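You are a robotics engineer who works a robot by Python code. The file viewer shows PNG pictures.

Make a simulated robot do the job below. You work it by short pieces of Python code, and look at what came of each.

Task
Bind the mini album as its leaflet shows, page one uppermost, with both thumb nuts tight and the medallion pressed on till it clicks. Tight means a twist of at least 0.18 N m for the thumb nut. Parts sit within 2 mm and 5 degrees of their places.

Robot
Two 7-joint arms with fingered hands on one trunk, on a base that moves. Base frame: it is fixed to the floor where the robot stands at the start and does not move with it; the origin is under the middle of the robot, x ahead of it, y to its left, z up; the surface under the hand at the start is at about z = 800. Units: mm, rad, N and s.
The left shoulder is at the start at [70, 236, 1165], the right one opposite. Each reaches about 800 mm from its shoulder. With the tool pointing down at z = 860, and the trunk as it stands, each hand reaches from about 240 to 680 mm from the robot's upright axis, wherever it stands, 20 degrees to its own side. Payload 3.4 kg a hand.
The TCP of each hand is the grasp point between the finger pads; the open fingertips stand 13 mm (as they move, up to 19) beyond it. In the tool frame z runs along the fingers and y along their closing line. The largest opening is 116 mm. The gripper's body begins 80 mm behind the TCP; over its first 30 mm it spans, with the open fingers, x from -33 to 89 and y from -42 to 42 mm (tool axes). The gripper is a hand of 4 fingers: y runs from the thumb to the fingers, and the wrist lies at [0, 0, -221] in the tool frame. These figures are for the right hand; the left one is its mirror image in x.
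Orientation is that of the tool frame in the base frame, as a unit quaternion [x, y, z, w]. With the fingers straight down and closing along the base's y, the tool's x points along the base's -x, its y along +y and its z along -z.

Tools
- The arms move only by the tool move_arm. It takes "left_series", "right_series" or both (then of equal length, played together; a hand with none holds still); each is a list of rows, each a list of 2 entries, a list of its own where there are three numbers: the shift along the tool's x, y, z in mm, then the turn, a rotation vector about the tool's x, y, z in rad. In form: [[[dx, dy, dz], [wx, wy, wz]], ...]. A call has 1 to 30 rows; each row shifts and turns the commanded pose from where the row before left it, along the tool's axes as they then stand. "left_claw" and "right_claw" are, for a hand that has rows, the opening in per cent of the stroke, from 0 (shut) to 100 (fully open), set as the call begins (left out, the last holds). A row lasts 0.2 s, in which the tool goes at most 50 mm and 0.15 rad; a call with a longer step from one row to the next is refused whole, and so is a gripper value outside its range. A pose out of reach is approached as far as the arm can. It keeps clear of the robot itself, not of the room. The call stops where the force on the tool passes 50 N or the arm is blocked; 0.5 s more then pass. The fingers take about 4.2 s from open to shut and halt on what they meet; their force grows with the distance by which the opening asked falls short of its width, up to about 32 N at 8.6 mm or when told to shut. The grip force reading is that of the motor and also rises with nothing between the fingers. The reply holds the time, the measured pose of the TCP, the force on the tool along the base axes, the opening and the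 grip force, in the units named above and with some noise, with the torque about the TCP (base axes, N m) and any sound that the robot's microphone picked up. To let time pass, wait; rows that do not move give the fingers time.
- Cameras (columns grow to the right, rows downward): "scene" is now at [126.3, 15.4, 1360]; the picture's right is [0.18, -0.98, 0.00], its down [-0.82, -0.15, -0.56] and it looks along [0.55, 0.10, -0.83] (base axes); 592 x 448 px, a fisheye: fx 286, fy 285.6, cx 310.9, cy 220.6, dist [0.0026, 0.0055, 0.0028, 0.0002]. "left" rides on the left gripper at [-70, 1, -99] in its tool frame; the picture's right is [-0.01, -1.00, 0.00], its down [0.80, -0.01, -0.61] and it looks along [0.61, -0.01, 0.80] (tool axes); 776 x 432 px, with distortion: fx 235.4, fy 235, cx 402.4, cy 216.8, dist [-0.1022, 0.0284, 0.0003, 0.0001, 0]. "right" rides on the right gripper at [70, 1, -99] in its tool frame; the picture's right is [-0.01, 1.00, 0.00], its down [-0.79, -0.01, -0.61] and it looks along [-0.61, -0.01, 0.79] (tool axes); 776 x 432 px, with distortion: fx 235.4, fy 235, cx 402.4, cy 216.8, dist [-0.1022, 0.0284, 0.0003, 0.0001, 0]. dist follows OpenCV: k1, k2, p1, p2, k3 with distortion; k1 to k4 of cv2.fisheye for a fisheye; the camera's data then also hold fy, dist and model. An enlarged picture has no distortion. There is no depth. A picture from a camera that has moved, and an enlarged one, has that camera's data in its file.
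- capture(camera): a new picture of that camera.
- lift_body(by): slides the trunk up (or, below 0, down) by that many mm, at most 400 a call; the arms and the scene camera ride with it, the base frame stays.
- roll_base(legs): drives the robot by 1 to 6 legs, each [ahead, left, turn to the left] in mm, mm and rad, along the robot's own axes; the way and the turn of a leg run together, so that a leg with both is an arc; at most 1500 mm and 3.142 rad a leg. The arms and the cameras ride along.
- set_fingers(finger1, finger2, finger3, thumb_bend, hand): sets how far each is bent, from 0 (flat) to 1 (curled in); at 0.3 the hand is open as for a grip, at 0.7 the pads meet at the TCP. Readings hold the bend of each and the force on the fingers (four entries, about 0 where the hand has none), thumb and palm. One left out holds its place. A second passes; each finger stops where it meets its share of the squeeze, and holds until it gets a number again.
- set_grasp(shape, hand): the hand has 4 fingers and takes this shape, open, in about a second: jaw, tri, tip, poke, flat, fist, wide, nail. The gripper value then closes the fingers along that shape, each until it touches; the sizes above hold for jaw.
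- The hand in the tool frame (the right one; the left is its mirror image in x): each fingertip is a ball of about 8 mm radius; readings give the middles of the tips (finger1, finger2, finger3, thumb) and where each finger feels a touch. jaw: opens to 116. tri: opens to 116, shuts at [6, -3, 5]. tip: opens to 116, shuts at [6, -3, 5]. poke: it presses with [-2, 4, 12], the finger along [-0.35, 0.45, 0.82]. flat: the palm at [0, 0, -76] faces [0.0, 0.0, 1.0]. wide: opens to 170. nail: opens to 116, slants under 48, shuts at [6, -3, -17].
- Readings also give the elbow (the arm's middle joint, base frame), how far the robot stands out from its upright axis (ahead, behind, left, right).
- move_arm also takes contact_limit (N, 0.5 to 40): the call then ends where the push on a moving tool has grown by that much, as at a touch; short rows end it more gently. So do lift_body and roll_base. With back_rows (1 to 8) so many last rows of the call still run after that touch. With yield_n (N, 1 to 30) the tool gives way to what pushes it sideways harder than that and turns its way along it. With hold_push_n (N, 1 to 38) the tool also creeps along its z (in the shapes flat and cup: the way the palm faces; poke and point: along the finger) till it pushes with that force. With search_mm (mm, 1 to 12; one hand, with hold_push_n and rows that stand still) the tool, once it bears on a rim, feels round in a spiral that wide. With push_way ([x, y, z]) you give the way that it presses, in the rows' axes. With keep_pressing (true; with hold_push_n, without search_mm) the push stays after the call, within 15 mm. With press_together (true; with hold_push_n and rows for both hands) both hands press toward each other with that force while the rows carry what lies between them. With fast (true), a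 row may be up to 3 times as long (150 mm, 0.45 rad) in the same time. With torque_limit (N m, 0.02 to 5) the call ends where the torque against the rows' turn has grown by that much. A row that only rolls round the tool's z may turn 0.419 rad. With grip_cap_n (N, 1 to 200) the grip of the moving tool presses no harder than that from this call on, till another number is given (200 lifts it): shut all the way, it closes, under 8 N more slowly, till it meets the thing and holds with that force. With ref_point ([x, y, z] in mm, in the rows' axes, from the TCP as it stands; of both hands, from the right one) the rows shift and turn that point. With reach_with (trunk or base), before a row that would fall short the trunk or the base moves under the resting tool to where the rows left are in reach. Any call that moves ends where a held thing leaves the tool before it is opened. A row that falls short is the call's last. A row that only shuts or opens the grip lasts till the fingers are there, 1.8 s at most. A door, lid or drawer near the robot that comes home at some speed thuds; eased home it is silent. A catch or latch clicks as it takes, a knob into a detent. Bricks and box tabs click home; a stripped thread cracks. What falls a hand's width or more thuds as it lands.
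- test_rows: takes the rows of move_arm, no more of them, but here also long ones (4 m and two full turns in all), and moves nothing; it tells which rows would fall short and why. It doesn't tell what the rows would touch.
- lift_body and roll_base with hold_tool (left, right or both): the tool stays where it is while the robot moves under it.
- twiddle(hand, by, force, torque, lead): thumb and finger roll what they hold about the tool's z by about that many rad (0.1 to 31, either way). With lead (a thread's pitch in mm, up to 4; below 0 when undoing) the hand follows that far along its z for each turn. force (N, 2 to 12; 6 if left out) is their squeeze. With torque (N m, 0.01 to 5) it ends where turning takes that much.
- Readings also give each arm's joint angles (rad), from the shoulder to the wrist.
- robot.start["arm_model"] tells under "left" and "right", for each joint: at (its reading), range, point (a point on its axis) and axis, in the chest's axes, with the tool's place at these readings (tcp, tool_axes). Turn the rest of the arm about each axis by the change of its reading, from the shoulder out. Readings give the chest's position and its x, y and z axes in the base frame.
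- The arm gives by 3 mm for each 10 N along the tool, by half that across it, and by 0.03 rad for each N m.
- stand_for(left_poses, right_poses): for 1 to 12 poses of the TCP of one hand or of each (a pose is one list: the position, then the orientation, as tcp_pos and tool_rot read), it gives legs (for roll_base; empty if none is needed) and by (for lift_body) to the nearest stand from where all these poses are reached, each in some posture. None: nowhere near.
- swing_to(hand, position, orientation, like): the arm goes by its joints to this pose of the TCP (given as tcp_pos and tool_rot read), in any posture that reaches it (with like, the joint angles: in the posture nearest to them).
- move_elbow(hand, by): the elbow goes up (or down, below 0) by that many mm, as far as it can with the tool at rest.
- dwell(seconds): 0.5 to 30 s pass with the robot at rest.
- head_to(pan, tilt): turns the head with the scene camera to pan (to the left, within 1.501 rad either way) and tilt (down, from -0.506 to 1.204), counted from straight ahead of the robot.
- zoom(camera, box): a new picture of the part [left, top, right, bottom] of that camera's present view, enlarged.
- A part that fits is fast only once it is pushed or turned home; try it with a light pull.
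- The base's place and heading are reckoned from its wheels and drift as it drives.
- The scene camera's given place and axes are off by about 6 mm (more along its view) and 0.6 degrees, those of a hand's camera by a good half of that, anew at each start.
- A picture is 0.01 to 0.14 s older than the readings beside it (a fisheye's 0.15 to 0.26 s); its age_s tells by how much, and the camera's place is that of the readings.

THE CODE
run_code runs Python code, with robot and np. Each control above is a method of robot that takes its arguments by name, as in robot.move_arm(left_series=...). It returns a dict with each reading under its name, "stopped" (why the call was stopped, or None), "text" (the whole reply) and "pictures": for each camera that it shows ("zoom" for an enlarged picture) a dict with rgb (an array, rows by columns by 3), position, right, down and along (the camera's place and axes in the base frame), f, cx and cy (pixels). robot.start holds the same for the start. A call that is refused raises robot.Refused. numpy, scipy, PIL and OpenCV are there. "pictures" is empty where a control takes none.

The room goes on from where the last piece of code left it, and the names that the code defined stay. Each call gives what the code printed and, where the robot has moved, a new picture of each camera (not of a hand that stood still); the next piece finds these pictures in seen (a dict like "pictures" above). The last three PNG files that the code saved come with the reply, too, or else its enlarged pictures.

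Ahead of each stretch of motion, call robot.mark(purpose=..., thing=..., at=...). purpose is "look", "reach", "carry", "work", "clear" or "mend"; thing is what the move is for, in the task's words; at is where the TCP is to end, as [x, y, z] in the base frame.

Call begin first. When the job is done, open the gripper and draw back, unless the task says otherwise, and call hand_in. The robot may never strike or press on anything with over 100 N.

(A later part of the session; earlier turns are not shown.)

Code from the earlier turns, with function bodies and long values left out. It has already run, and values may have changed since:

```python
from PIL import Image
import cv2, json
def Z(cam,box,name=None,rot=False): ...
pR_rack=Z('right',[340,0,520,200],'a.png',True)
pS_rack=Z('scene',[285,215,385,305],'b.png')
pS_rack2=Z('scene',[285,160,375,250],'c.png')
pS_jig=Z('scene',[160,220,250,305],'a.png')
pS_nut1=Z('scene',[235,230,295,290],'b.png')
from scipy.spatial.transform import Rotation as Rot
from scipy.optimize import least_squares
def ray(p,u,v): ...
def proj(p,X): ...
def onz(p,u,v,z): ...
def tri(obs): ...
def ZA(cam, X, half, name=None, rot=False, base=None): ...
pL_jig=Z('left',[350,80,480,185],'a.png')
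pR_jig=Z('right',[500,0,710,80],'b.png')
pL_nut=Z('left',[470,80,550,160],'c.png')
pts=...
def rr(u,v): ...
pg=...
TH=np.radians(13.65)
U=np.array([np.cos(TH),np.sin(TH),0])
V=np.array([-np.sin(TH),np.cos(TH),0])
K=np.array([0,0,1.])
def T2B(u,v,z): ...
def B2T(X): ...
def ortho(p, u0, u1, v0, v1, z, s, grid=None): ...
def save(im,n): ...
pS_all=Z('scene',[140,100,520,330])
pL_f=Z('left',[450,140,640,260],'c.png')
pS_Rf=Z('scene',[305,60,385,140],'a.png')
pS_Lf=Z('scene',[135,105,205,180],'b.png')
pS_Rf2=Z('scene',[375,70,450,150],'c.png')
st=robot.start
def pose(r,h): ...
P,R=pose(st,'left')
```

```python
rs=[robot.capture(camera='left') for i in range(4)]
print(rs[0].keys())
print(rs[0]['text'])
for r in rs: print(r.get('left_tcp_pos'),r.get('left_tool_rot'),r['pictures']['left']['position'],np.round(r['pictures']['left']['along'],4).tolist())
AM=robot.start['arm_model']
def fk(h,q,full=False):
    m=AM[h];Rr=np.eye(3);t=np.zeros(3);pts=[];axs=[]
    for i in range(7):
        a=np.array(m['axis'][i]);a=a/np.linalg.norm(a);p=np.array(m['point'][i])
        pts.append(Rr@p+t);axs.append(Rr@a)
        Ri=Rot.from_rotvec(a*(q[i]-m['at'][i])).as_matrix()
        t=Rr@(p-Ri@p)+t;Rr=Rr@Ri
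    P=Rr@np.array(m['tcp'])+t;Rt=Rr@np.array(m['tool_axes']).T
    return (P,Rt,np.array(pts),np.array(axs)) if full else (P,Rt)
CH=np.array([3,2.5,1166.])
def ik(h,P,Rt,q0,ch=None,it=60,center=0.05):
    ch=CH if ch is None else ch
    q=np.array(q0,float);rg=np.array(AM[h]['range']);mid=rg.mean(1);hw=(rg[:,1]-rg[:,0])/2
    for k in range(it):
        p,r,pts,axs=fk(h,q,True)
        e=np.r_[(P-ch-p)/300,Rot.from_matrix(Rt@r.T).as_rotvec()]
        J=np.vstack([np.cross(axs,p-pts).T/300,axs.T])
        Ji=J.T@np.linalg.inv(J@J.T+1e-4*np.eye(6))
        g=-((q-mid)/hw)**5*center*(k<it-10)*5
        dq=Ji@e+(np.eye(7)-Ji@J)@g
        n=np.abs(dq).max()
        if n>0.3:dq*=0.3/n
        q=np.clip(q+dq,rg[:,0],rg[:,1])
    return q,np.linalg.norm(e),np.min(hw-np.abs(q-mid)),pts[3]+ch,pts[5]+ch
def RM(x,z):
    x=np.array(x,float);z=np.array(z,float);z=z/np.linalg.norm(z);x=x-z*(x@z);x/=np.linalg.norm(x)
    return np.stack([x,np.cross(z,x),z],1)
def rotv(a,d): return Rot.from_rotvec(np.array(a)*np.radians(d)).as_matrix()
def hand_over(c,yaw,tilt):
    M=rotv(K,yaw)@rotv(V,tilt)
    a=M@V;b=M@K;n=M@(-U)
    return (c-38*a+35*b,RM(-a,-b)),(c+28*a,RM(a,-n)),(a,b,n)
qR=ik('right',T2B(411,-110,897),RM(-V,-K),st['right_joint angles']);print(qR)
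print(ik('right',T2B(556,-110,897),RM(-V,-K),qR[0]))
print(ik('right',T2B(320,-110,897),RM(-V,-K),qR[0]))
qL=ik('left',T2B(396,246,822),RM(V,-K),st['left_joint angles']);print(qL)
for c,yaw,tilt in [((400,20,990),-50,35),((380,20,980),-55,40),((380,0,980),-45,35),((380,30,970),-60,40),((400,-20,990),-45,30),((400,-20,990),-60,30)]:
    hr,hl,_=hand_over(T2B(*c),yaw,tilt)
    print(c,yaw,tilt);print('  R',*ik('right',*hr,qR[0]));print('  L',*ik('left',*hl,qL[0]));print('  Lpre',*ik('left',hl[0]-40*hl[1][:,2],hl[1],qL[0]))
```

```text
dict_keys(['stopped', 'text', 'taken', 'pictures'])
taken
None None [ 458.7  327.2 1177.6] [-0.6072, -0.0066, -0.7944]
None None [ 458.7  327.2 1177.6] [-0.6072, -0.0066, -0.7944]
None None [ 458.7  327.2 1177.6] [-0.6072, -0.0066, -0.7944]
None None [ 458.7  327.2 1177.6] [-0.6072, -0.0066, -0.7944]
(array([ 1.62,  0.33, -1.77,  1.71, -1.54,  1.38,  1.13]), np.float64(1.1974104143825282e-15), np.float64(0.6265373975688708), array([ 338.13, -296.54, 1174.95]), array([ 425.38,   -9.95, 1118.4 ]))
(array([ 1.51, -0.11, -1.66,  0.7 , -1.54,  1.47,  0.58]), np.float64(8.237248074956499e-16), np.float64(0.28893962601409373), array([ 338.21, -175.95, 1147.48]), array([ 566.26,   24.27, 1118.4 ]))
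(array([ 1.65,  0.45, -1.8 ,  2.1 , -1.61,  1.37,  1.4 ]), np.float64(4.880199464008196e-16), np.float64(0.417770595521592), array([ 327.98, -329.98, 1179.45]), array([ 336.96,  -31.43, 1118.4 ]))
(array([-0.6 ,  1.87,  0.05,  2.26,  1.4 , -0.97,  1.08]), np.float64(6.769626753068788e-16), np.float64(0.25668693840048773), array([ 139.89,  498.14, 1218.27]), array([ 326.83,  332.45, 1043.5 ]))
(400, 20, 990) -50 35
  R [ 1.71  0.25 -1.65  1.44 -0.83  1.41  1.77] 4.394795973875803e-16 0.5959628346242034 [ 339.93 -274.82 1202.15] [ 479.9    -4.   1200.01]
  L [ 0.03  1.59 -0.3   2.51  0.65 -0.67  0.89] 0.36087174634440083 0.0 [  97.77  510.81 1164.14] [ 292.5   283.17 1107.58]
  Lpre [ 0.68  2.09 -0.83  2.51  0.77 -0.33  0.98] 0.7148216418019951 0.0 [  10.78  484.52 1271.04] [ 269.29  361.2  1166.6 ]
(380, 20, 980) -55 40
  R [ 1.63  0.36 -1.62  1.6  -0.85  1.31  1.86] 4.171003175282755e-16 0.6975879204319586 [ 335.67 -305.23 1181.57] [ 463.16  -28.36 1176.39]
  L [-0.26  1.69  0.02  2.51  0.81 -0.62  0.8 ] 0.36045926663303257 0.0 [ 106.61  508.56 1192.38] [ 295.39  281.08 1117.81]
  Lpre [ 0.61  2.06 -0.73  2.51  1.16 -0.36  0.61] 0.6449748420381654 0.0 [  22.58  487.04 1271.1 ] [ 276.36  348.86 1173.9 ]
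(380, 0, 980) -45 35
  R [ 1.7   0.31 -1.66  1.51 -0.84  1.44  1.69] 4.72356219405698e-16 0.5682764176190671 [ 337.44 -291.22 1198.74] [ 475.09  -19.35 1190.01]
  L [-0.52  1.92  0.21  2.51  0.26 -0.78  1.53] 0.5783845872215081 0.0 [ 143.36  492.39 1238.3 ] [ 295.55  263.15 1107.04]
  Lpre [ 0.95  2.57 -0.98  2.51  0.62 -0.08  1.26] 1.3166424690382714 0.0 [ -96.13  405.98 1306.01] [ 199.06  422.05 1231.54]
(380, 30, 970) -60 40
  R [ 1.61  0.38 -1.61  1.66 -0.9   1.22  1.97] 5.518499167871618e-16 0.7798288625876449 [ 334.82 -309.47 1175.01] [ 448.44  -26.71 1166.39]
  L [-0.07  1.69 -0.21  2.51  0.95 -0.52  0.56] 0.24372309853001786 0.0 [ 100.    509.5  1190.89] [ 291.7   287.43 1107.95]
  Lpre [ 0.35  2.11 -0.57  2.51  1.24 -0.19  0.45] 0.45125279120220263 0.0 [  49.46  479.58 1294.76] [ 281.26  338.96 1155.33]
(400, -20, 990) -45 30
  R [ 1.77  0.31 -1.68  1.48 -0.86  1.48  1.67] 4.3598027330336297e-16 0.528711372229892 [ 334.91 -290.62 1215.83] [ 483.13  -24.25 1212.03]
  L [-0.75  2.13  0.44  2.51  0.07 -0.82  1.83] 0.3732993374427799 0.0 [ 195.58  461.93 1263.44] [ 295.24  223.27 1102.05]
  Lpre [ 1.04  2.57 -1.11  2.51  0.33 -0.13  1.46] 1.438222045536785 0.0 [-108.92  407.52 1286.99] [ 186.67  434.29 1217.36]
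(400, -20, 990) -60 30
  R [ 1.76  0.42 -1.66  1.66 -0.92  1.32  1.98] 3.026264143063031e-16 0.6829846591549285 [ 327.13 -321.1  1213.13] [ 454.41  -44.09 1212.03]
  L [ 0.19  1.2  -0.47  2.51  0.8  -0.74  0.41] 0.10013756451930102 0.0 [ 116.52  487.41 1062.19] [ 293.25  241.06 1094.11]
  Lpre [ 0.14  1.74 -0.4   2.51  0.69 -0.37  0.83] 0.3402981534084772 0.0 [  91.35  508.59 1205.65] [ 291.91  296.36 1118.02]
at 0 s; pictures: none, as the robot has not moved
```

```python
def inbase(P,Rt,b):
    # b = (x,y,heading,lift): express pose as if robot stood at the start
    M=rotv(K,-np.degrees(b[2]))
    return M@(P-np.array([b[0],b[1],b[3]])),M@Rt
def evalstand(b,c,yaw,tilt):
    print('stand',b,'handover',c,yaw,tilt)
    def run(h,name,P,Rt,q0):
        q,e,m,el,wr=ik(h,*inbase(P,Rt,b),q0)
        print('   %-6s'%name,q,'err %.3f margin %.2f'%(e,m),'elbow',el.round(),'wrist',wr.round());return q
    q=run('right','R5',T2B(411,-110,897),RM(-V,-K),qR[0])
    run('right','Rcov',T2B(556,-110,897),RM(-V,-K),q);run('right','R2',T2B(320,-110,897),RM(-V,-K),q)
    hr,hl,_=hand_over(T2B(*c),yaw,tilt)
    run('right','Rho',*hr,q)
    run('right','Rpost',hr[0]-35*hr[1][:,2],hr[1],q)
    q=run('left','Ljig',T2B(396,246,822),RM(V,-K),qL[0])
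    q=run('left','Lho',*hl,q);run('left','Lpre',hl[0]-35*hl[1][:,2],hl[1],q)
evalstand((0,0,0,0),(430,-70,995),-80,35)
evalstand((0,0,0,100),(420,-70,995),-70,35)
evalstand((-100,30,0.38,0),(400,30,985),-35,35)
evalstand((-100,60,0.45,0),(400,40,985),-30,35)
evalstand((-60,30,0.24,0),(410,0,985),-50,35)
```

```text
stand (0, 0, 0, 0) handover (430, -70, 995) -80 35
   R5     [ 1.62  0.33 -1.77  1.71 -1.55  1.39  1.13] err 0.000 margin 0.62 elbow [ 338. -297. 1173.] wrist [ 425.  -10. 1118.]
   Rcov   [ 1.51 -0.11 -1.66  0.7  -1.55  1.47  0.58] err 0.000 margin 0.29 elbow [ 338. -176. 1147.] wrist [ 566.   24. 1118.]
   R2     [ 1.65  0.45 -1.8   2.1  -1.61  1.37  1.4 ] err 0.000 margin 0.42 elbow [ 328. -330. 1179.] wrist [ 337.  -31. 1118.]
   Rho    [ 1.72  0.65 -1.63  1.78 -0.96  1.19  2.19] err 0.000 margin 0.73 elbow [ 303. -378. 1199.] wrist [ 459. -117. 1205.]
   Rpost  [ 1.78  0.69 -1.62  1.75 -0.9   1.26  2.16] err 0.000 margin 0.75 elbow [ 295. -386. 1213.] wrist [ 467. -135. 1234.]
   Ljig   [-0.6   1.87  0.04  2.26  1.4  -0.97  1.08] err 0.000 margin 0.26 elbow [ 140.  498. 1219.] wrist [ 327.  332. 1044.]
   Lho    [-0.78  2.42  0.52  2.17  0.72  0.11  1.07] err 0.000 margin 0.15 elbow [ 239.  407. 1302.] wrist [ 387.  211. 1122.]
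   Lpre   [-0.63  2.34  0.41  2.23  0.35  0.17  1.42] err 0.000 margin 0.23 elbow [ 207.  426. 1312.] wrist [ 376.  237. 1142.]
stand (0, 0, 0, 100) handover (420, -70, 995) -70 35
   R5     [ 1.35  0.3  -1.78  1.59 -1.79  1.31  1.11] err 0.000 margin 0.69 elbow [ 332. -288. 1102.] wrist [ 425.  -10. 1018.]
   Rcov   [ 1.29 -0.3  -1.61  0.32 -1.7   1.33  0.4 ] err 0.000 margin 0.11 elbow [ 313. -128. 1094.] wrist [ 566.   24. 1018.]
   R2     [ 1.33  0.44 -1.83  1.97 -1.92  1.34  1.37] err 0.000 margin 0.54 elbow [ 321. -325. 1098.] wrist [ 337.  -31. 1018.]
   Rho    [ 1.4   0.61 -1.55  1.69 -1.16  1.24  1.96] err 0.000 margin 0.76 elbow [ 308. -367. 1126.] wrist [ 474. -112. 1105.]
   Rpost  [ 1.48  0.64 -1.56  1.67 -1.08  1.29  1.93] err 0.000 margin 0.71 elbow [ 306. -375. 1146.] wrist [ 486. -129. 1134.]
   Ljig   [-1.15  2.24  0.17  2.03  1.26 -0.52  1.35] err 0.005 margin 0.00 elbow [ 239.  449. 1212.] wrist [327. 332. 944.]
   Lho    [-1.15  2.4   0.59  2.2  -0.43 -0.32  2.08] err 0.028 margin 0.00 elbow [ 274.  410. 1232.] wrist [ 349.  198. 1026.]
   Lpre   [-1.06  2.26  0.53  2.3  -0.33 -0.27  1.92] err 0.000 margin 0.10 elbow [ 243.  439. 1237.] wrist [ 331.  221. 1042.]
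stand (-100, 30, 0.38, 0) handover (400, 30, 985) -35 35
   R5     [ 1.52  0.95 -1.66  1.79 -1.63  1.46  0.99] err 0.000 margin 0.55 elbow [ 253. -440. 1155.] wrist [ 473. -232. 1118.]
   Rcov   [ 1.51  0.48 -1.64  0.86 -1.54  1.46  0.52] err 0.000 margin 0.54 elbow [ 325. -337. 1150.] wrist [ 617. -252. 1118.]
   R2     [ 1.45  1.13 -1.61  2.19 -1.69  1.48  1.21] err 0.000 margin 0.32 elbow [ 212. -470. 1148.] wrist [ 383. -219. 1118.]
   Rho    [ 1.72  0.65 -1.71  1.3  -0.84  1.66  1.42] err 0.000 margin 0.35 elbow [ 303. -379. 1196.] wrist [ 563. -220. 1195.]
   Rpost  [ 1.78  0.62 -1.75  1.18 -0.79  1.74  1.37] err 0.000 margin 0.27 elbow [ 305. -370. 1212.] wrist [ 578. -234. 1224.]
   Ljig   [-1.15  2.57  0.82  1.53  1.91 -0.94  0.8 ] err 0.466 margin 0.00 elbow [ 298.  368. 1247.] wrist [ 522.  205. 1121.]
   Lho    [-1.15  2.57  1.06  2.05  0.55 -0.66  1.56] err 0.323 margin 0.00 elbow [ 298.  365. 1253.] wrist [ 388.   96. 1142.]
   Lpre   [-1.15  2.57  1.08  2.16  0.61 -0.69  1.51] err 0.118 margin 0.00 elbow [ 298.  365. 1254.] wrist [ 356.   88. 1140.]
stand (-100, 60, 0.45, 0) handover (400, 40, 985) -30 35
   R5     [ 1.45  1.17 -1.58  1.92 -1.66  1.47  0.96] err 0.000 margin 0.53 elbow [ 202. -476. 1150.] wrist [ 443. -292. 1118.]
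   Rcov   [ 1.51  0.74 -1.63  1.09 -1.56  1.46  0.56] err 0.000 margin 0.55 elbow [ 291. -398. 1151.] wrist [ 584. -322. 1118.]
   R2     [ 1.28  1.37 -1.44  2.3  -1.72  1.49  1.14] err 0.000 margin 0.22 elbow [ 150. -497. 1146.] wrist [ 354. -272. 1118.]
   Rho    [ 1.73  0.81 -1.73  1.4  -0.86  1.7   1.35] err 0.000 margin 0.30 elbow [ 278. -413. 1196.] wrist [ 547. -269. 1195.]
   Rpost  [ 1.81  0.76 -1.77  1.28 -0.81  1.78  1.31] err 0.000 margin 0.23 elbow [ 282. -404. 1212.] wrist [ 562. -283. 1224.]
   Ljig   [-1.15  2.57  0.91  1.54  1.87 -0.97  0.87] err 0.662 margin 0.00 elbow [ 298.  367. 1249.] wrist [ 522.  189. 1145.]
   Lho    [-1.15  2.57  1.14  2.06  0.56 -0.81  1.64] err 0.604 margin 0.00 elbow [ 297.  364. 1255.] wrist [ 381.   86. 1163.]
   Lpre   [-1.15  2.57  1.17  2.15  0.61 -0.85  1.59] err 0.435 margin 0.00 elbow [ 297.  364. 1256.] wrist [ 354.   78. 1167.]
stand (-60, 30, 0.24, 0) handover (410, 0, 985) -50 35
   R5     [ 1.56  0.75 -1.71  1.81 -1.61  1.43  1.06] err 0.000 margin 0.57 elbow [ 289. -402. 1161.] wrist [ 462. -154. 1118.]
   Rcov   [ 1.52  0.32 -1.67  0.9  -1.53  1.46  0.58] err 0.000 margin 0.55 elbow [ 338. -295. 1151.] wrist [ 607. -154. 1118.]
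   R2     [ 1.54  0.92 -1.7   2.2  -1.68  1.46  1.29] err 0.000 margin 0.32 elbow [ 259. -435. 1156.] wrist [ 371. -154. 1118.]
   Rho    [ 1.68  0.68 -1.63  1.51 -0.88  1.51  1.68] err 0.000 margin 0.50 elbow [ 300. -385. 1189.] wrist [ 526. -181. 1195.]
   Rpost  [ 1.75  0.67 -1.66  1.43 -0.82  1.58  1.64] err 0.000 margin 0.43 elbow [ 299. -383. 1206.] wrist [ 539. -197. 1224.]
   Ljig   [-1.15  2.54  0.63  1.83  1.8  -0.84  0.97] err 0.009 margin 0.00 elbow [ 295.  377. 1242.] wrist [ 448.  202. 1045.]
   Lho    [-1.08  2.57  0.89  2.15  0.45 -0.44  1.57] err 0.013 margin 0.00 elbow [ 291.  367. 1266.] wrist [ 367.  115. 1113.]
   Lpre   [-0.96  2.48  0.83  2.27  0.5  -0.42  1.54] err 0.000 margin 0.08 elbow [ 269.  388. 1283.] wrist [ 348.  135. 1132.]
at 0 s; pictures: none, as the robot has not moved
```

```python
def evalstand(b,c,yaw,tilt,sg=1,q0=[1.2,1.0,-1.4,2.0,1.5,-1.5,1.0],showR=True):
    print('stand',b,'handover',c,yaw,tilt,sg)
    def run(h,name,P,Rt,q0):
        q,e,m,el,wr=ik(h,*inbase(P,Rt,b),q0)
        print('   %-6s'%name,q,'err %.3f margin %.2f'%(e,m),'elbow',el.round(),'wrist',wr.round());return q
    hr,hl,_=hand_over(T2B(*c),yaw,tilt)
    if showR:
        q=run('right','R5',T2B(411,-110,897),RM(-V,-K),qR[0])
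        run('right','Rcov',T2B(556,-110,897),RM(-V,-K),q);run('right','R2',T2B(320,-110,897),RM(-V,-K),q)
        run('right','Rho',*hr,q)
    F=np.diag([sg,sg,1.])
    q=run('left','Ljig',T2B(396,246,822),RM(V,-K)@F,q0)
    q=run('left','Lho',hl[0],hl[1]@F,q);run('left','Lpre',hl[0]-35*hl[1][:,2],hl[1]@F,q)
for args in [((0,0,0,0),(430,-70,995),-80,35),((-60,30,0.24,0),(410,0,985),-55,38),((-100,30,0.38,0),(400,30,985),-40,38),((-80,60,0.24,0),(400,30,985),-60,40)]:
    evalstand(*args)
    evalstand(*args,sg=-1,q0=[1.2,1.0,-1.4,2.0,-1.6,1.5,1.0],showR=False)
```

```text
stand (0, 0, 0, 0) handover (430, -70, 995) -80 35 1
   R5     [ 1.62  0.33 -1.77  1.71 -1.55  1.39  1.13] err 0.000 margin 0.62 elbow [ 338. -297. 1173.] wrist [ 425.  -10. 1118.]
   Rcov   [ 1.51 -0.11 -1.66  0.7  -1.55  1.47  0.58] err 0.000 margin 0.29 elbow [ 338. -176. 1147.] wrist [ 566.   24. 1118.]
   R2     [ 1.65  0.45 -1.8   2.1  -1.61  1.37  1.4 ] err 0.000 margin 0.42 elbow [ 328. -330. 1179.] wrist [ 337.  -31. 1118.]
   Rho    [ 1.72  0.65 -1.63  1.78 -0.96  1.19  2.19] err 0.000 margin 0.73 elbow [ 303. -378. 1199.] wrist [ 459. -117. 1205.]
   Ljig   [ 0.8   1.54 -1.25  2.26  1.26 -1.25  1.  ] err 0.000 margin 0.26 elbow [ 102.  510. 1149.] wrist [ 327.  332. 1044.]
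   Lho    [ 0.93  1.01 -1.03  2.17  1.43 -0.78 -0.16] err 0.000 margin 0.34 elbow [ 212.  457. 1080.] wrist [ 387.  211. 1122.]
   Lpre   [ 0.86  1.11 -0.89  2.23  1.54 -0.82 -0.22] err 0.000 margin 0.28 elbow [ 189.  472. 1089.] wrist [ 376.  237. 1142.]
stand (0, 0, 0, 0) handover (430, -70, 995) -80 35 -1
   Ljig   [ 0.81  1.54 -1.26  2.26 -1.88  1.25  1.  ] err 0.000 margin 0.26 elbow [ 102.  510. 1149.] wrist [ 327.  333. 1044.]
   Lho    [ 1.03  1.04 -1.14  2.17 -1.68  0.73 -0.15] err 0.000 margin 0.34 elbow [ 214.  461. 1096.] wrist [ 387.  211. 1122.]
   Lpre   [ 1.04  1.16 -1.09  2.23 -1.56  0.74 -0.22] err 0.000 margin 0.28 elbow [ 191.  478. 1112.] wrist [ 376.  237. 1142.]
stand (-60, 30, 0.24, 0) handover (410, 0, 985) -55 38 1
   R5     [ 1.56  0.75 -1.71  1.81 -1.61  1.43  1.06] err 0.000 margin 0.57 elbow [ 289. -402. 1161.] wrist [ 462. -154. 1118.]
   Rcov   [ 1.52  0.32 -1.67  0.9  -1.53  1.46  0.58] err 0.000 margin 0.55 elbow [ 338. -295. 1151.] wrist [ 607. -154. 1118.]
   R2     [ 1.54  0.92 -1.7   2.2  -1.68  1.46  1.29] err 0.000 margin 0.32 elbow [ 259. -435. 1156.] wrist [ 371. -154. 1118.]
   Rho    [ 1.63  0.74 -1.6   1.55 -0.87  1.46  1.75] err 0.000 margin 0.55 elbow [ 292. -397. 1179.] wrist [ 520. -195. 1187.]
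   Ljig   [ 1.2   0.88 -1.51  1.83  1.29 -1.41  0.96] err 0.000 margin 0.59 elbow [ 254.  431. 1099.] wrist [ 448.  202. 1044.]
   Lho    [ 1.14  0.72 -1.27  2.09  0.95 -0.88  0.44] err 0.000 margin 0.42 elbow [ 277.  397. 1081.] wrist [ 384.  115. 1121.]
   Lpre   [ 1.1   0.81 -1.17  2.19  1.01 -0.94  0.41] err 0.000 margin 0.32 elbow [ 261.  417. 1083.] wrist [ 368.  138. 1143.]
stand (-60, 30, 0.24, 0) handover (410, 0, 985) -55 38 -1
   Ljig   [ 1.3   0.88 -1.62  1.83 -1.81  1.36  0.97] err 0.000 margin 0.65 elbow [ 258.  431. 1113.] wrist [ 448.  202. 1044.]
   Lho    [ 1.24  0.74 -1.38  2.09 -2.18  0.82  0.49] err 0.000 margin 0.42 elbow [ 281.  401. 1101.] wrist [ 384.  115. 1121.]
   Lpre   [ 1.24  0.84 -1.31  2.19 -2.11  0.86  0.47] err 0.000 margin 0.32 elbow [ 265.  422. 1108.] wrist [ 369.  138. 1143.]
stand (-100, 30, 0.38, 0) handover (400, 30, 985) -40 38 1
   R5     [ 1.52  0.95 -1.66  1.79 -1.63  1.46  0.99] err 0.000 margin 0.55 elbow [ 253. -440. 1155.] wrist [ 473. -232. 1118.]
   Rcov   [ 1.51  0.48 -1.64  0.86 -1.54  1.46  0.52] err 0.000 margin 0.54 elbow [ 325. -337. 1150.] wrist [ 617. -252. 1118.]
   R2     [ 1.45  1.13 -1.61  2.19 -1.69  1.48  1.21] err 0.000 margin 0.32 elbow [ 212. -470. 1148.] wrist [ 383. -219. 1118.]
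   Rho    [ 1.68  0.7  -1.67  1.33 -0.82  1.63  1.48] err 0.000 margin 0.38 elbow [ 297. -390. 1187.] wrist [ 559. -235. 1187.]
   Ljig   [ 1.28  0.52 -1.55  1.45  1.34 -1.42  0.81] err 0.000 margin 0.59 elbow [ 311.  349. 1096.] wrist [ 509.  123. 1044.]
   Lho    [ 1.19  0.52 -1.34  1.97  0.76 -0.97  0.68] err 0.000 margin 0.54 elbow [ 307.  348. 1080.] wrist [ 386.   57. 1121.]
   Lpre   [ 1.17  0.59 -1.26  2.1   0.8  -1.05  0.67] err 0.000 margin 0.42 elbow [ 297.  367. 1081.] wrist [ 368.   77. 1143.]
stand (-100, 30, 0.38, 0) handover (400, 30, 985) -40 38 -1
   Ljig   [ 1.38  0.52 -1.69  1.46 -1.71  1.34  0.82] err 0.000 margin 0.66 elbow [ 317.  348. 1116.] wrist [ 508.  123. 1044.]
   Lho    [ 1.36  0.54 -1.5   1.97 -2.35  0.88  0.8 ] err 0.000 margin 0.51 elbow [ 315.  353. 1117.] wrist [ 386.   57. 1121.]
   Lpre   [ 1.38  0.63 -1.46  2.1  -2.31  0.93  0.8 ] err 0.000 margin 0.42 elbow [ 304.  375. 1124.] wrist [ 368.   77. 1143.]
stand (-80, 60, 0.24, 0) handover (400, 30, 985) -60 40 1
   R5     [ 1.55  0.83 -1.69  1.77 -1.61  1.44  0.95] err 0.000 margin 0.56 elbow [ 277. -417. 1158.] wrist [ 474. -188. 1118.]
   Rcov   [ 1.52  0.34 -1.65  0.81 -1.54  1.47  0.47] err 0.000 margin 0.54 elbow [ 337. -299. 1149.] wrist [ 619. -188. 1118.]
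   R2     [ 1.5   1.02 -1.66  2.17 -1.68  1.47  1.16] err 0.000 margin 0.34 elbow [ 237. -453. 1152.] wrist [ 383. -188. 1118.]
   Rho    [ 1.6   0.79 -1.56  1.6  -0.88  1.41  1.81] err 0.000 margin 0.60 elbow [ 283. -410. 1172.] wrist [ 513. -210. 1181.]
   Ljig   [ 1.24  0.76 -1.54  1.75  1.3  -1.42  1.  ] err 0.000 margin 0.59 elbow [ 276.  405. 1097.] wrist [ 460.  168. 1044.]
   Lho    [ 1.17  0.69 -1.27  2.01  1.1  -0.88  0.27] err 0.000 margin 0.50 elbow [ 284.  390. 1086.] wrist [ 403.  113. 1127.]
   Lpre   [ 1.14  0.77 -1.17  2.11  1.16 -0.95  0.24] err 0.000 margin 0.40 elbow [ 270.  409. 1087.] wrist [ 390.  136. 1150.]
stand (-80, 60, 0.24, 0) handover (400, 30, 985) -60 40 -1
   Ljig   [ 1.34  0.76 -1.66  1.75 -1.78  1.36  1.02] err 0.000 margin 0.65 elbow [ 282.  405. 1114.] wrist [ 460.  168. 1044.]
   Lho    [ 1.31  0.72 -1.42  2.01 -2.    0.79  0.32] err 0.000 margin 0.50 elbow [ 289.  395. 1113.] wrist [ 403.  113. 1127.]
   Lpre   [ 1.31  0.81 -1.35  2.11 -1.94  0.84  0.3 ] err 0.000 margin 0.40 elbow [ 273.  416. 1119.] wrist [ 390.  136. 1150.]
at 0 s; pictures: none, as the robot has not moved
```

```python
G={}
G['S0']=[Z('scene',b) for b in ([150,200,260,310],[230,200,330,310],[165,125,280,225],[330,170,420,305])]
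G['L0']=[Z('left',b) for b in ([290,0,470,100],[330,100,520,205],[460,20,640,130])]
G['R0']=[Z('right',b) for b in ([450,0,630,100],[560,0,720,100],[460,100,640,210],[330,0,470,200])]
a=ortho(G['S0'][0],290,540,90,340,801,3,20)
b=ortho(G['L0'][0],290,540,90,340,801,3,20)
save(np.hstack([a,b]),'a.png')
E0={}
for nm,X,h in [('strip',T2B(715,121,803),25),('nut2',T2B(380,-345,812),20),('p2',T2B(320,-70,860),45),('p4',T2B(368,-70,860),45),('postF',T2B(424,271,815),14),('postN',T2B(368,271,815),14)]:
    E0['S_'+nm]=ZA('scene',X,h)
for nm,X,h in [('med',T2B(775,330,810),18),('nut2',T2B(380,-345,812),20),('postF',T2B(424,271,815),12)]:
    E0['R_'+nm]=ZA('right',X,h)
E0['L_posts']=ZA('left',T2B(396,271,815),26)
save(np.vstack([E0['R_med']['rgb'],E0['L_posts']['rgb']]),'b.png')
save(np.hstack([E0['S_postF']['rgb'],E0['S_strip']['rgb']]),'c.png')
```

```text
at 0 s; pictures: a.png, b.png, c.png
```

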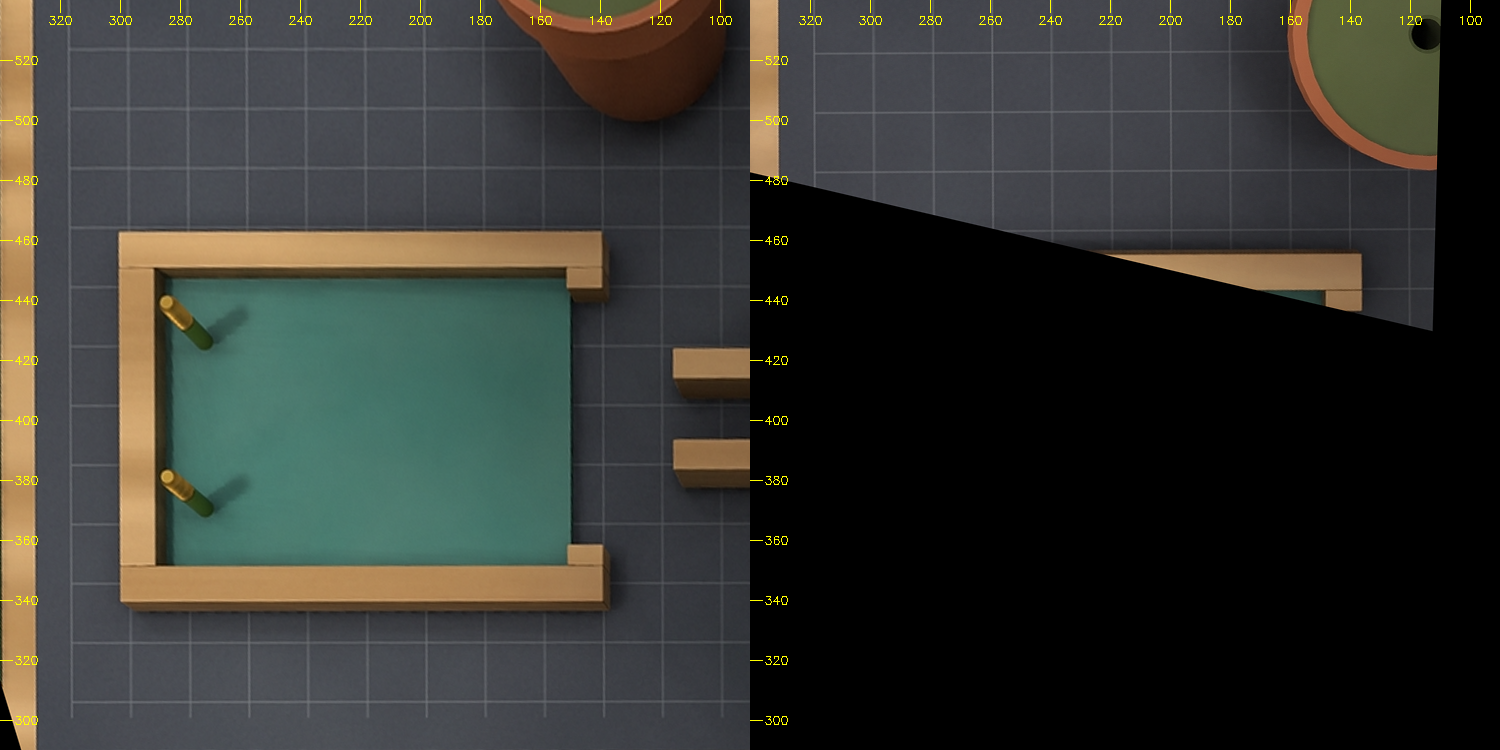

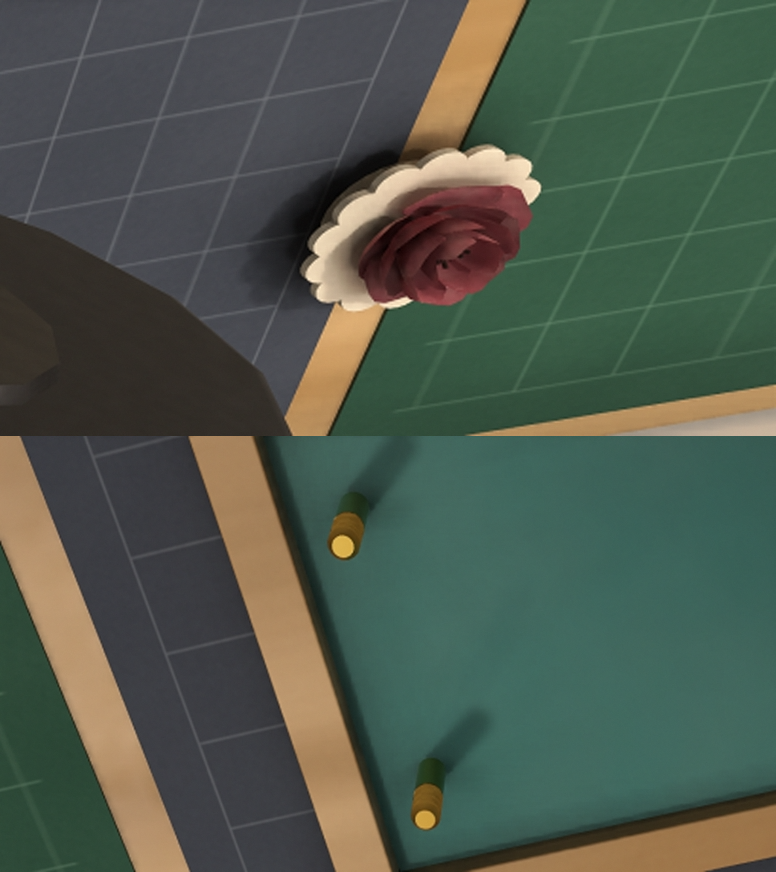

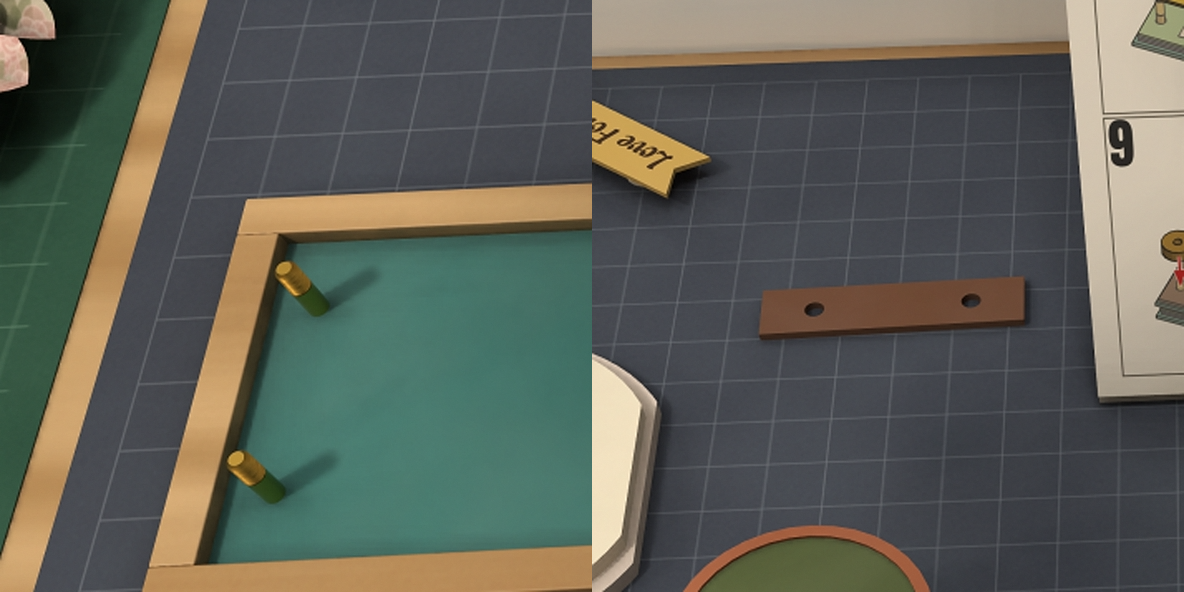

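```python
from scipy.ndimage import map_coordinates,gaussian_filter1d
GU0,GV0,GZ=305.0,318.0,800.0
PU,PV=19.8,19.8
def toT(p,B=None):
    # picture with camera pose in table coords (nominal). B=(R,t): table = R@base+t
    Rb,tb=B if B is not None else (np.stack([U,V,K]),np.zeros(3))
    q=dict(p);q['position']=Rb@np.array(p['position'])+tb
    M=np.stack([p['right'],p['down'],p['along']],1);u_,s_,v_=np.linalg.svd(M);M=Rb@u_@v_
    q['right'],q['down'],q['along']=M.T
    return q
def camM(p): return np.stack([p['right'],p['down'],p['along']],1)
def withpose(p,o,M):
    q=dict(p);q['position']=np.array(o);q['right'],q['down'],q['along']=M.T;return q
def sample(p,X,ch=None):
    sh=X.shape[:-1];m=proj(p,X.reshape(-1,3));H,W=p['rgb'].shape[:2]
    ok=(m[:,0]>1)&(m[:,0]<W-2)&(m[:,1]>1)&(m[:,1]<H-2)&((X.reshape(-1,3)-p['position'])@p['along']>10)
    m=np.where(ok[:,None],m,0)
    val=np.stack([map_coordinates(p['rgb'][...,c].astype(np.float32),[m[:,1],m[:,0]],order=1) for c in range(3)],-1)
    return val.reshape(*sh,3),ok.reshape(sh)
def gridobs(p,win=5.0):
    obs=[];ds=np.arange(-win-1.5,win+1.51,0.15);al=np.linspace(-5,5,11)
    C=[];meta=[]
    for i in range(0,27):
        for j in range(0,24):
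            C.append((GU0+i*PU,GV0-(j+.5)*PV));meta.append((0,i))
            C.append((GU0+(i+.5)*PU,GV0-j*PV));meta.append((1,j))
    C=np.c_[np.array(C),np.full(len(C),GZ)];meta=np.array(meta)
    _,ok=sample(p,C);C=C[ok];meta=meta[ok]
    if not len(C): return obs
    e=np.eye(3)[meta[:,0]];f=np.eye(3)[1-meta[:,0]]
    X=C[:,None,None,:]+ds[None,:,None,None]*e[:,None,None,:]+al[None,None,:,None]*f[:,None,None,:]
    val,ok=sample(p,X)
    for k in range(len(C)):
        if not ok[k].all(): continue
        c=val[k].mean(1);g=gaussian_filter1d(c.mean(1),1.5)
        r=g[10:-10]-np.maximum(g[:-20],g[20:]);m=r.argmax()
        if r[m]<4 or m==0 or m==len(r)-1: continue
        m+=10;bg=(c[m-10]+c[m+10])/2
        if abs(g[m-10]-g[m+10])>0.4*r[m-10] or not(bg[2]>bg[0]*1.02 and bg[2]>bg[1]*1.02 and bg[2]<1.6*bg[0] and 25<bg.mean()<130): continue
        w=np.clip(g[m-10:m+11]-np.linspace(g[m-10],g[m+10],21)-0.3*r[m-10],0,None);d=(w*ds[m-10:m+11]).sum()/w.sum()
        P=C[k]+e[k]*d-p['position'];obs.append((*(camM(p).T@P/np.linalg.norm(P)),meta[k,0],meta[k,1]))
    return obs
def gridres(ob,o,M,pu=None,pv=None):
    pu=pu or PU;pv=pv or PV
    d=ob[:,:3]@M.T;X=o+d*((GZ-o[2])/d[:,2])[:,None]
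    return np.where(ob[:,3]==0,X[:,0]-(GU0+ob[:,4]*pu),X[:,1]-(GV0-ob[:,4]*pv))
def regist(ps,o,M,wins=(7,2.5,1.5),verbose=True):
    for win in wins:
        ob=np.array(sum([gridobs(withpose(p,o,M),win) for p in ps],[]))
        s=least_squares(lambda x:np.r_[gridres(ob,o+x[:3],Rot.from_rotvec(x[3:]/300).as_matrix()@M),x*0.003],np.zeros(6),loss='soft_l1' if win>2 else 'cauchy',f_scale=0.15)
        o=o+s.x[:3];M=Rot.from_rotvec(s.x[3:]/300).as_matrix()@M
    r=gridres(ob,o,M)
    if verbose: print('   grid n',len(ob),'mad %.3f'%np.median(np.abs(r)),'o',o)
    return o,M,ob[np.abs(r)<0.5]
REG={}
for k in G:
    q=toT(G[k][0]);o,M,ob=regist(G[k],q['position'],camM(q));REG[k]=(o,M,ob)
    print(k,o-q['position'],np.degrees(Rot.from_matrix(M@camM(q).T).as_rotvec()))
    s=least_squares(lambda x:gridres(ob,o+x[:3],Rot.from_rotvec(x[3:6]/300).as_matrix()@M,PU+x[6]),np.zeros(7),loss='cauchy',f_scale=0.1);print('  pu',PU+s.x[6],s.x,np.median(np.abs(s.fun)))
```

```text
grid n 665 mad 0.046 o [ 126.92  -14.23 1362.96]
S0 [0.55 0.61 2.96] [-0.03  0.3  -0.07]
  pu 19.794579701741565 [ 0.1  -0.07 -0.04  0.04  0.05  0.02 -0.01] 0.04598166121047598
   grid n 262 mad 0.018 o [ 521.65  207.74 1176.47]
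L0 [-1.31 -1.97 -1.13] [ 0.18 -0.19 -0.28]
  pu 19.792085925516183 [-0.26  0.03 -0.02 -0.03 -0.14  0.02 -0.01] 0.011705632074153982
   grid n 564 mad 0.063 o [ 379.93  -99.51 1221.77]
R0 [ 4.04  1.04 -5.83] [-0.23  0.03  0.12]
  pu 19.788711760567224 [ 0.13 -0.12 -0.11  0.09  0.12  0.06 -0.01] 0.06057429359344724
at 0 s; pictures: none, as the robot has not moved
```

```python
old=np.array([GU0,GV0,GZ]);GU0,GV0=303.5,320.0;PU=PV=20.0
for k in REG:
    o,M,ob=REG[k];o=(o-old)*20/19.8+np.array([GU0,GV0,GZ]);REG[k]=regist(G[k],o,M,(2.5,1.5))
def C0(p):
    for k in ('S0','L0','R0'):
        if np.allclose(p['position'],G[k][0]['position']): return withpose(p,*REG[k][:2])
for k,o in {**pts,**pg}.items(): print(k,*tri([(C0(p),u,v) for p,u,v in o]))
print('postF',*tri([(C0(E0['S_postF']),285.5,268.5),(C0(E0['L_posts']),342.8,546-436)]))
print('postN',*tri([(C0(E0['S_postF']),236.5,458.5),(C0(E0['L_posts']),425.3,819.5-436)]))
def planeview(p,o,ex,ey,xr,yr,s,tick=10):
    xs=np.arange(xr[0],xr[1],1/s);ys=np.arange(yr[0],yr[1],1/s)
    X=np.array(o)+xs[None,:,None]*np.array(ex)+ys[:,None,None]*np.array(ey)
    m=proj(p,X.reshape(-1,3)).astype(np.float32).reshape(len(ys),len(xs),2)
    im=cv2.remap(p['rgb'],m[...,0],m[...,1],cv2.INTER_CUBIC).copy()
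    if tick:
        for x in np.arange(np.ceil(xr[0]/tick)*tick,xr[1],tick):
            i=int(round((x-xr[0])*s));cv2.line(im,(i,0),(i,8),(255,255,0),1);cv2.putText(im,'%g'%x,(i-10,20),0,0.35,(255,255,0),1)
        for y in np.arange(np.ceil(yr[0]/tick)*tick,yr[1],tick):
            i=int(round((y-yr[0])*s));cv2.line(im,(0,i),(8,i),(255,255,0),1);cv2.putText(im,'%g'%y,(10,i+4),0,0.35,(255,255,0),1)
    return im
E0['L_p2']=Z('left',[548,100,720,190])
save(E0['L_p2']['rgb'],'a.png');save(E0['S_p2']['rgb'],'b.png')
```

```text
grid n 667 mad 0.047 o [ 123.62  -15.58 1368.65]
   grid n 263 mad 0.018 o [ 522.33  208.62 1180.27]
   grid n 566 mad 0.063 o [ 379.19 -101.73 1226.02]
nut1 [427.29  67.29 813.4 ] [0.18, 0.08, 0.19]
postF [423.25 273.36 825.95] [0.29, 0.05, 0.32]
postN [367.35 273.   826.5 ] [0.08, 0.08]
jFL [456.59 298.35 809.03] [0.47, 0.17, 0.53]
jFR [456.37 137.72 809.57] [0.47, 0.09, 0.53]
jNL [334.37 297.8  808.8 ] [0.03, 0.03]
jNR [334.19 136.96 808.78] [0.94, 0.94]
p4L [370.61  -9.31 901.33] [0.25, 0.25]
p4R [ 371.15 -142.26  899.17] [3.34, 3.34]
p5L [414.54  -9.2  900.49] [0.08, 0.08]
p5R [ 414.19 -138.45  900.55] [0.13, 0.13]
p1L [466.65  -9.16 901.13] [0.22, 0.22]
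p1R [ 465.97 -138.97  901.42] [0.35, 0.35]
p3L [515.75  -9.09 899.46] [0.08, 0.08]
p3R [ 514.16 -139.21  900.81] [0.5, 0.5]
cL [560.29  -6.48 906.41] [0.53, 0.53]
cR [ 559.04 -141.26  908.12] [0.11, 0.11]
postF [423.41 272.9  826.44] [0.21, 0.21]
postN [367.43 272.91 826.83] [0.07, 0.07]
at 0 s; pictures: a.png, b.png
```

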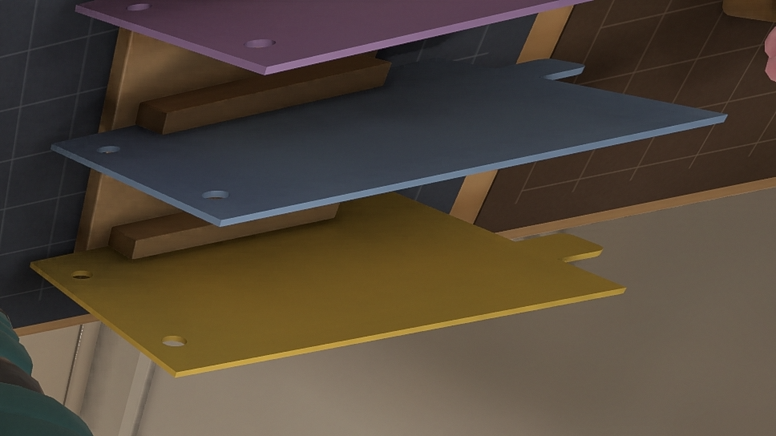

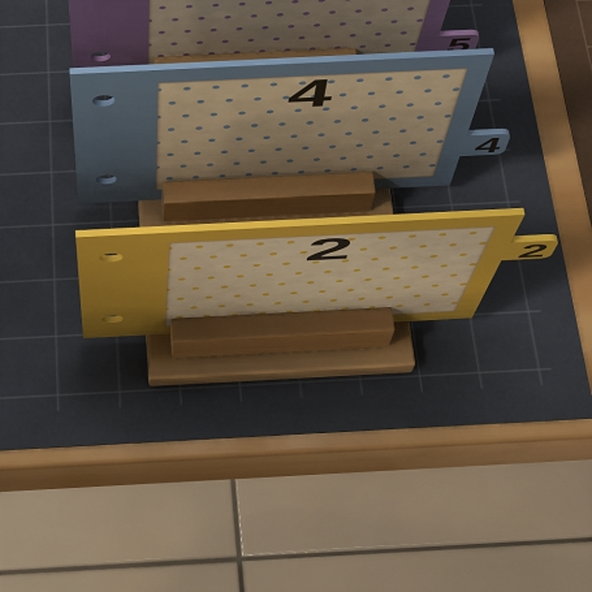

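```python
s_,l_=C0(E0['S_p2']),C0(E0['L_p2'])
d={'2TL':((76,231),(176.5,372)),'2TR':((523,208),(624,288.5)),'2BL':((84,335),(31,262.5)),'2h1':((111,253.5),(174.5,340.5)),'2h2':((112,315),(82,274)),
'4TL':((70,68),(220,220)),'4TR':((493,48),(727,114)),'4BL':((79,199),(52,146)),'4h1':((103.5,96),(216,194.5)),'4h2':((106.5,175.5),(108.5,149.5))}
for k,(a,b) in d.items(): print(k,*tri([(s_,*a),(l_,*b)]))
```

```text
2TL [319.1   -9.09 899.95] [0.06, 0.06]
2TR [ 319.01 -138.44  900.28] [0.11, 0.11]
2BL [320.81  -9.3  807.62] [0.19, 0.19]
2h1 [319.26 -19.17 881.68] [0.33, 0.33]
2h2 [320.78 -18.98 825.63] [0.4, 0.4]
4TL [371.82  -8.92 899.82] [0.13, 0.13]
4TR [ 371.88 -138.76  900.02] [0.07, 0.07]
4BL [368.76  -9.1  808.71] [0.13, 0.13]
4h1 [371.18 -19.04 881.79] [0.17, 0.17]
4h2 [369.59 -19.15 825.7 ] [0.16, 0.16]
at 0 s; pictures: none, as the robot has not moved
```

```python
last=dict(robot.start)
def show(r,hs=('left','right'),extra=()):
    print('t',r.get('time_s'),'stopped:',r['stopped'])
    for h in hs:
        P,R=pose(r,h)
        print(' ',h,'T',(BR@P+Bt).round(1),'F',r[h+'_force'],'Tq',r[h+'_torque'],'w',r[h+'_width'],'grip',r[h+'_finger_force'],r[h+'_finger forces'],'q',np.round(r[h+'_joint angles'],2))
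    for k in r:
        if k not in robot.start and k!='pictures': print('  *',k,r[k])
    for k in extra: print('  ',k,r[k])
BR,Bt=np.stack([U,V,K]),np.zeros(3)
robot.mark(purpose='reach',thing='page 5',at=T2B(416,-111,892).tolist())
last=robot.roll_base(legs=[[-56,37,0.24]])
print(last['text'])
```

```text
time_s: 1.9
left_tcp_pos: [241.2, 440.3, 1079.0]
left_tool_rot: [-0.118, 0.993, -0.001, -0.001]
left_force: [-0.3, 0.3, 0.9]
left_torque: [-0.04, 0.02, -0.01]
left_width: 115.7
left_finger_force: 0.1
left_shape: jaw
left_bend: [0.3, 0.3, 0.3, 0.3]
left_finger forces: [0.0, 0.0, 0.1, 0.0, 0.0, 0.0]
left_fingertips: [[-19.3, 65.5, 5.3], [18.9, 65.9, 5.7], [19.2, -65.3, 4.8], [-18.5, -65.7, 5.3]]
left_joint angles: [-0.161, 2.058, 0.398, 2.025, 2.094, -1.539, 2.154]
left_elbow: [-55.9, 517.3, 1297.1]
right_tcp_pos: [390.6, 127.6, 1130.0]
right_tool_rot: [-0.119, 0.993, -0.001, -0.002]
right_force: [-0.1, -0.6, 0.1]
right_torque: [0.0, 0.0, -0.03]
right_width: 116.0
right_finger_force: 0.1
right_shape: jaw
right_bend: [0.3, 0.3, 0.3, 0.3]
right_finger forces: [0.1, 0.1, 0.1, 0.0, 0.1, 0.0]
right_fingertips: [[18.9, 66.2, 4.6], [-19.4, 65.5, 5.3], [-19.3, -66.3, 5.4], [19.6, -66.1, 5.5]]
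right_joint angles: [2.313, 0.182, -1.965, 1.36, -0.815, 1.543, 2.588]
right_elbow: [271.0, -154.5, 1340.7]
trunk travel left (down, up): [-672.0, 268.0]
robot x, y, heading: [-57.5, 30.3, 0.24]
stands out: [510.0, 263.0, 550.0, 330.0]
chest position: [-56.7, 32.6, 1164.8]
chest axes: [[0.972, 0.2349, -0.0029], [-0.2349, 0.972, -0.0007], [0.0026, 0.0014, 1.0]]
head pan, tilt: [0.185, 0.977]
at 2 s; pictures: scene, right, left
```

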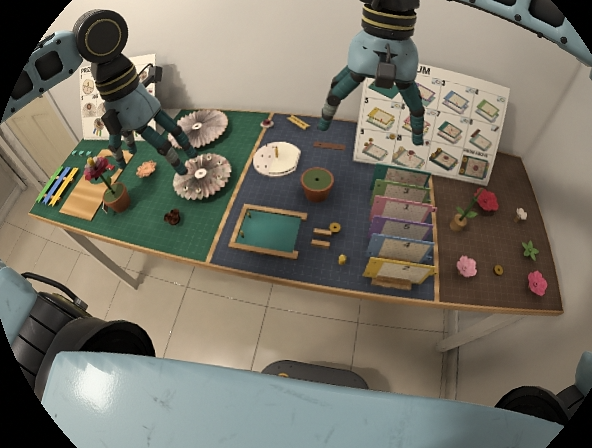

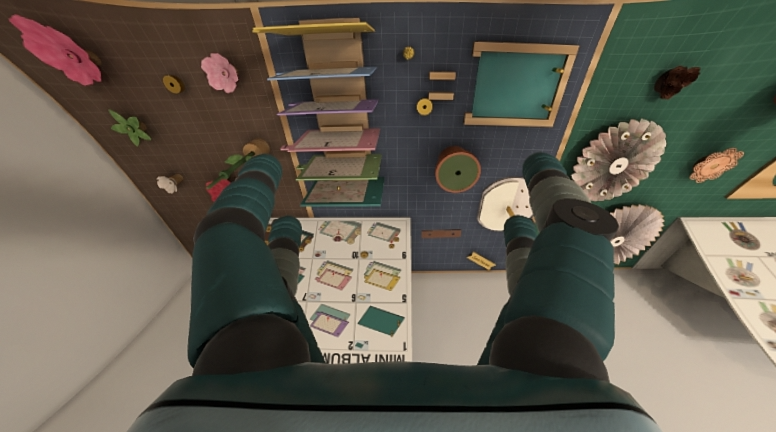

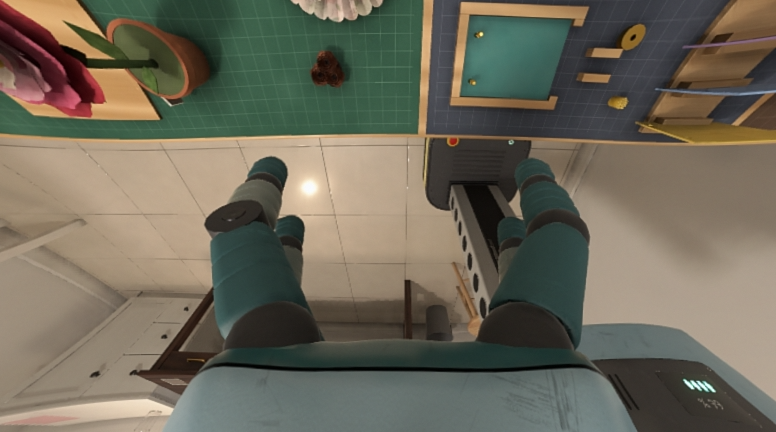

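```python
G['S1']=[Z('scene',b) for b in ([205,180,315,290],[290,190,400,300],[250,110,370,210],[380,170,470,305])]
G['L1']=[Z('left',b) for b in ([420,0,620,135],[520,0,720,135])]
G['R1']=[Z('right',b) for b in ([360,0,560,115],[440,0,640,140],[370,110,580,270],[230,0,400,200])]
for c in 'SLR':
    q0=toT(G[c+'0'][0]);q1=toT(G[c+'1'][0]);o0,M0,_=REG[c+'0']
    o=q1['position']+camM(q1)@camM(q0).T@(o0-q0['position']);M=camM(q1)@camM(q0).T@M0
    REG[c+'1']=regist(G[c+'1'],o,M,(8,4,2.5,1.5));print(c,REG[c+'1'][0]-o,np.degrees(Rot.from_matrix(REG[c+'1'][1]@M.T).as_rotvec()))
def C0(p):
    for k in G:
        if np.allclose(p['position'],G[k][0]['position']): return withpose(p,*REG[k][:2])
E1={}
for nm,X,h in [('strip',T2B(715,121,803),25),('nut2',T2B(380,-345,812),20),('med',T2B(775,330,810),20)]:
    E1['S_'+nm]=ZA('scene',X,h)
for nm,X,h in [('strip',T2B(715,121,803),20),('nut2',T2B(380,-345,812),20),('cover',T2B(560,-70,860),30),('posts',T2B(396,271,815),30)]:
    E1['R_'+nm]=ZA('right',X,h)
E1['L_posts']=ZA('left',T2B(396,271,815),30)
save(np.hstack([E1['S_med']['rgb'],E1['S_nut2']['rgb']]),'a.png')
save(np.vstack([np.hstack([E1['R_strip']['rgb'],E1['R_nut2']['rgb']]),np.hstack([E1['R_cover']['rgb'],E1['R_posts']['rgb']])]),'b.png')
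save(E1['L_posts']['rgb'],'c.png')
```

```text
grid n 706 mad 0.079 o [  72.32   59.23 1369.51]
S [-1.47  2.05  0.96] [-0.08 -0.02  0.07]
   grid n 235 mad 0.021 o [ 408.34  369.53 1180.49]
L [-1.25  1.35  0.12] [0.   0.05 0.16]
   grid n 880 mad 0.049 o [ 342.5    34.09 1225.96]
R [-1.14  0.38 -1.17] [-0.06  0.1  -0.04]
at 2 s; pictures: a.png, b.png, c.png
```

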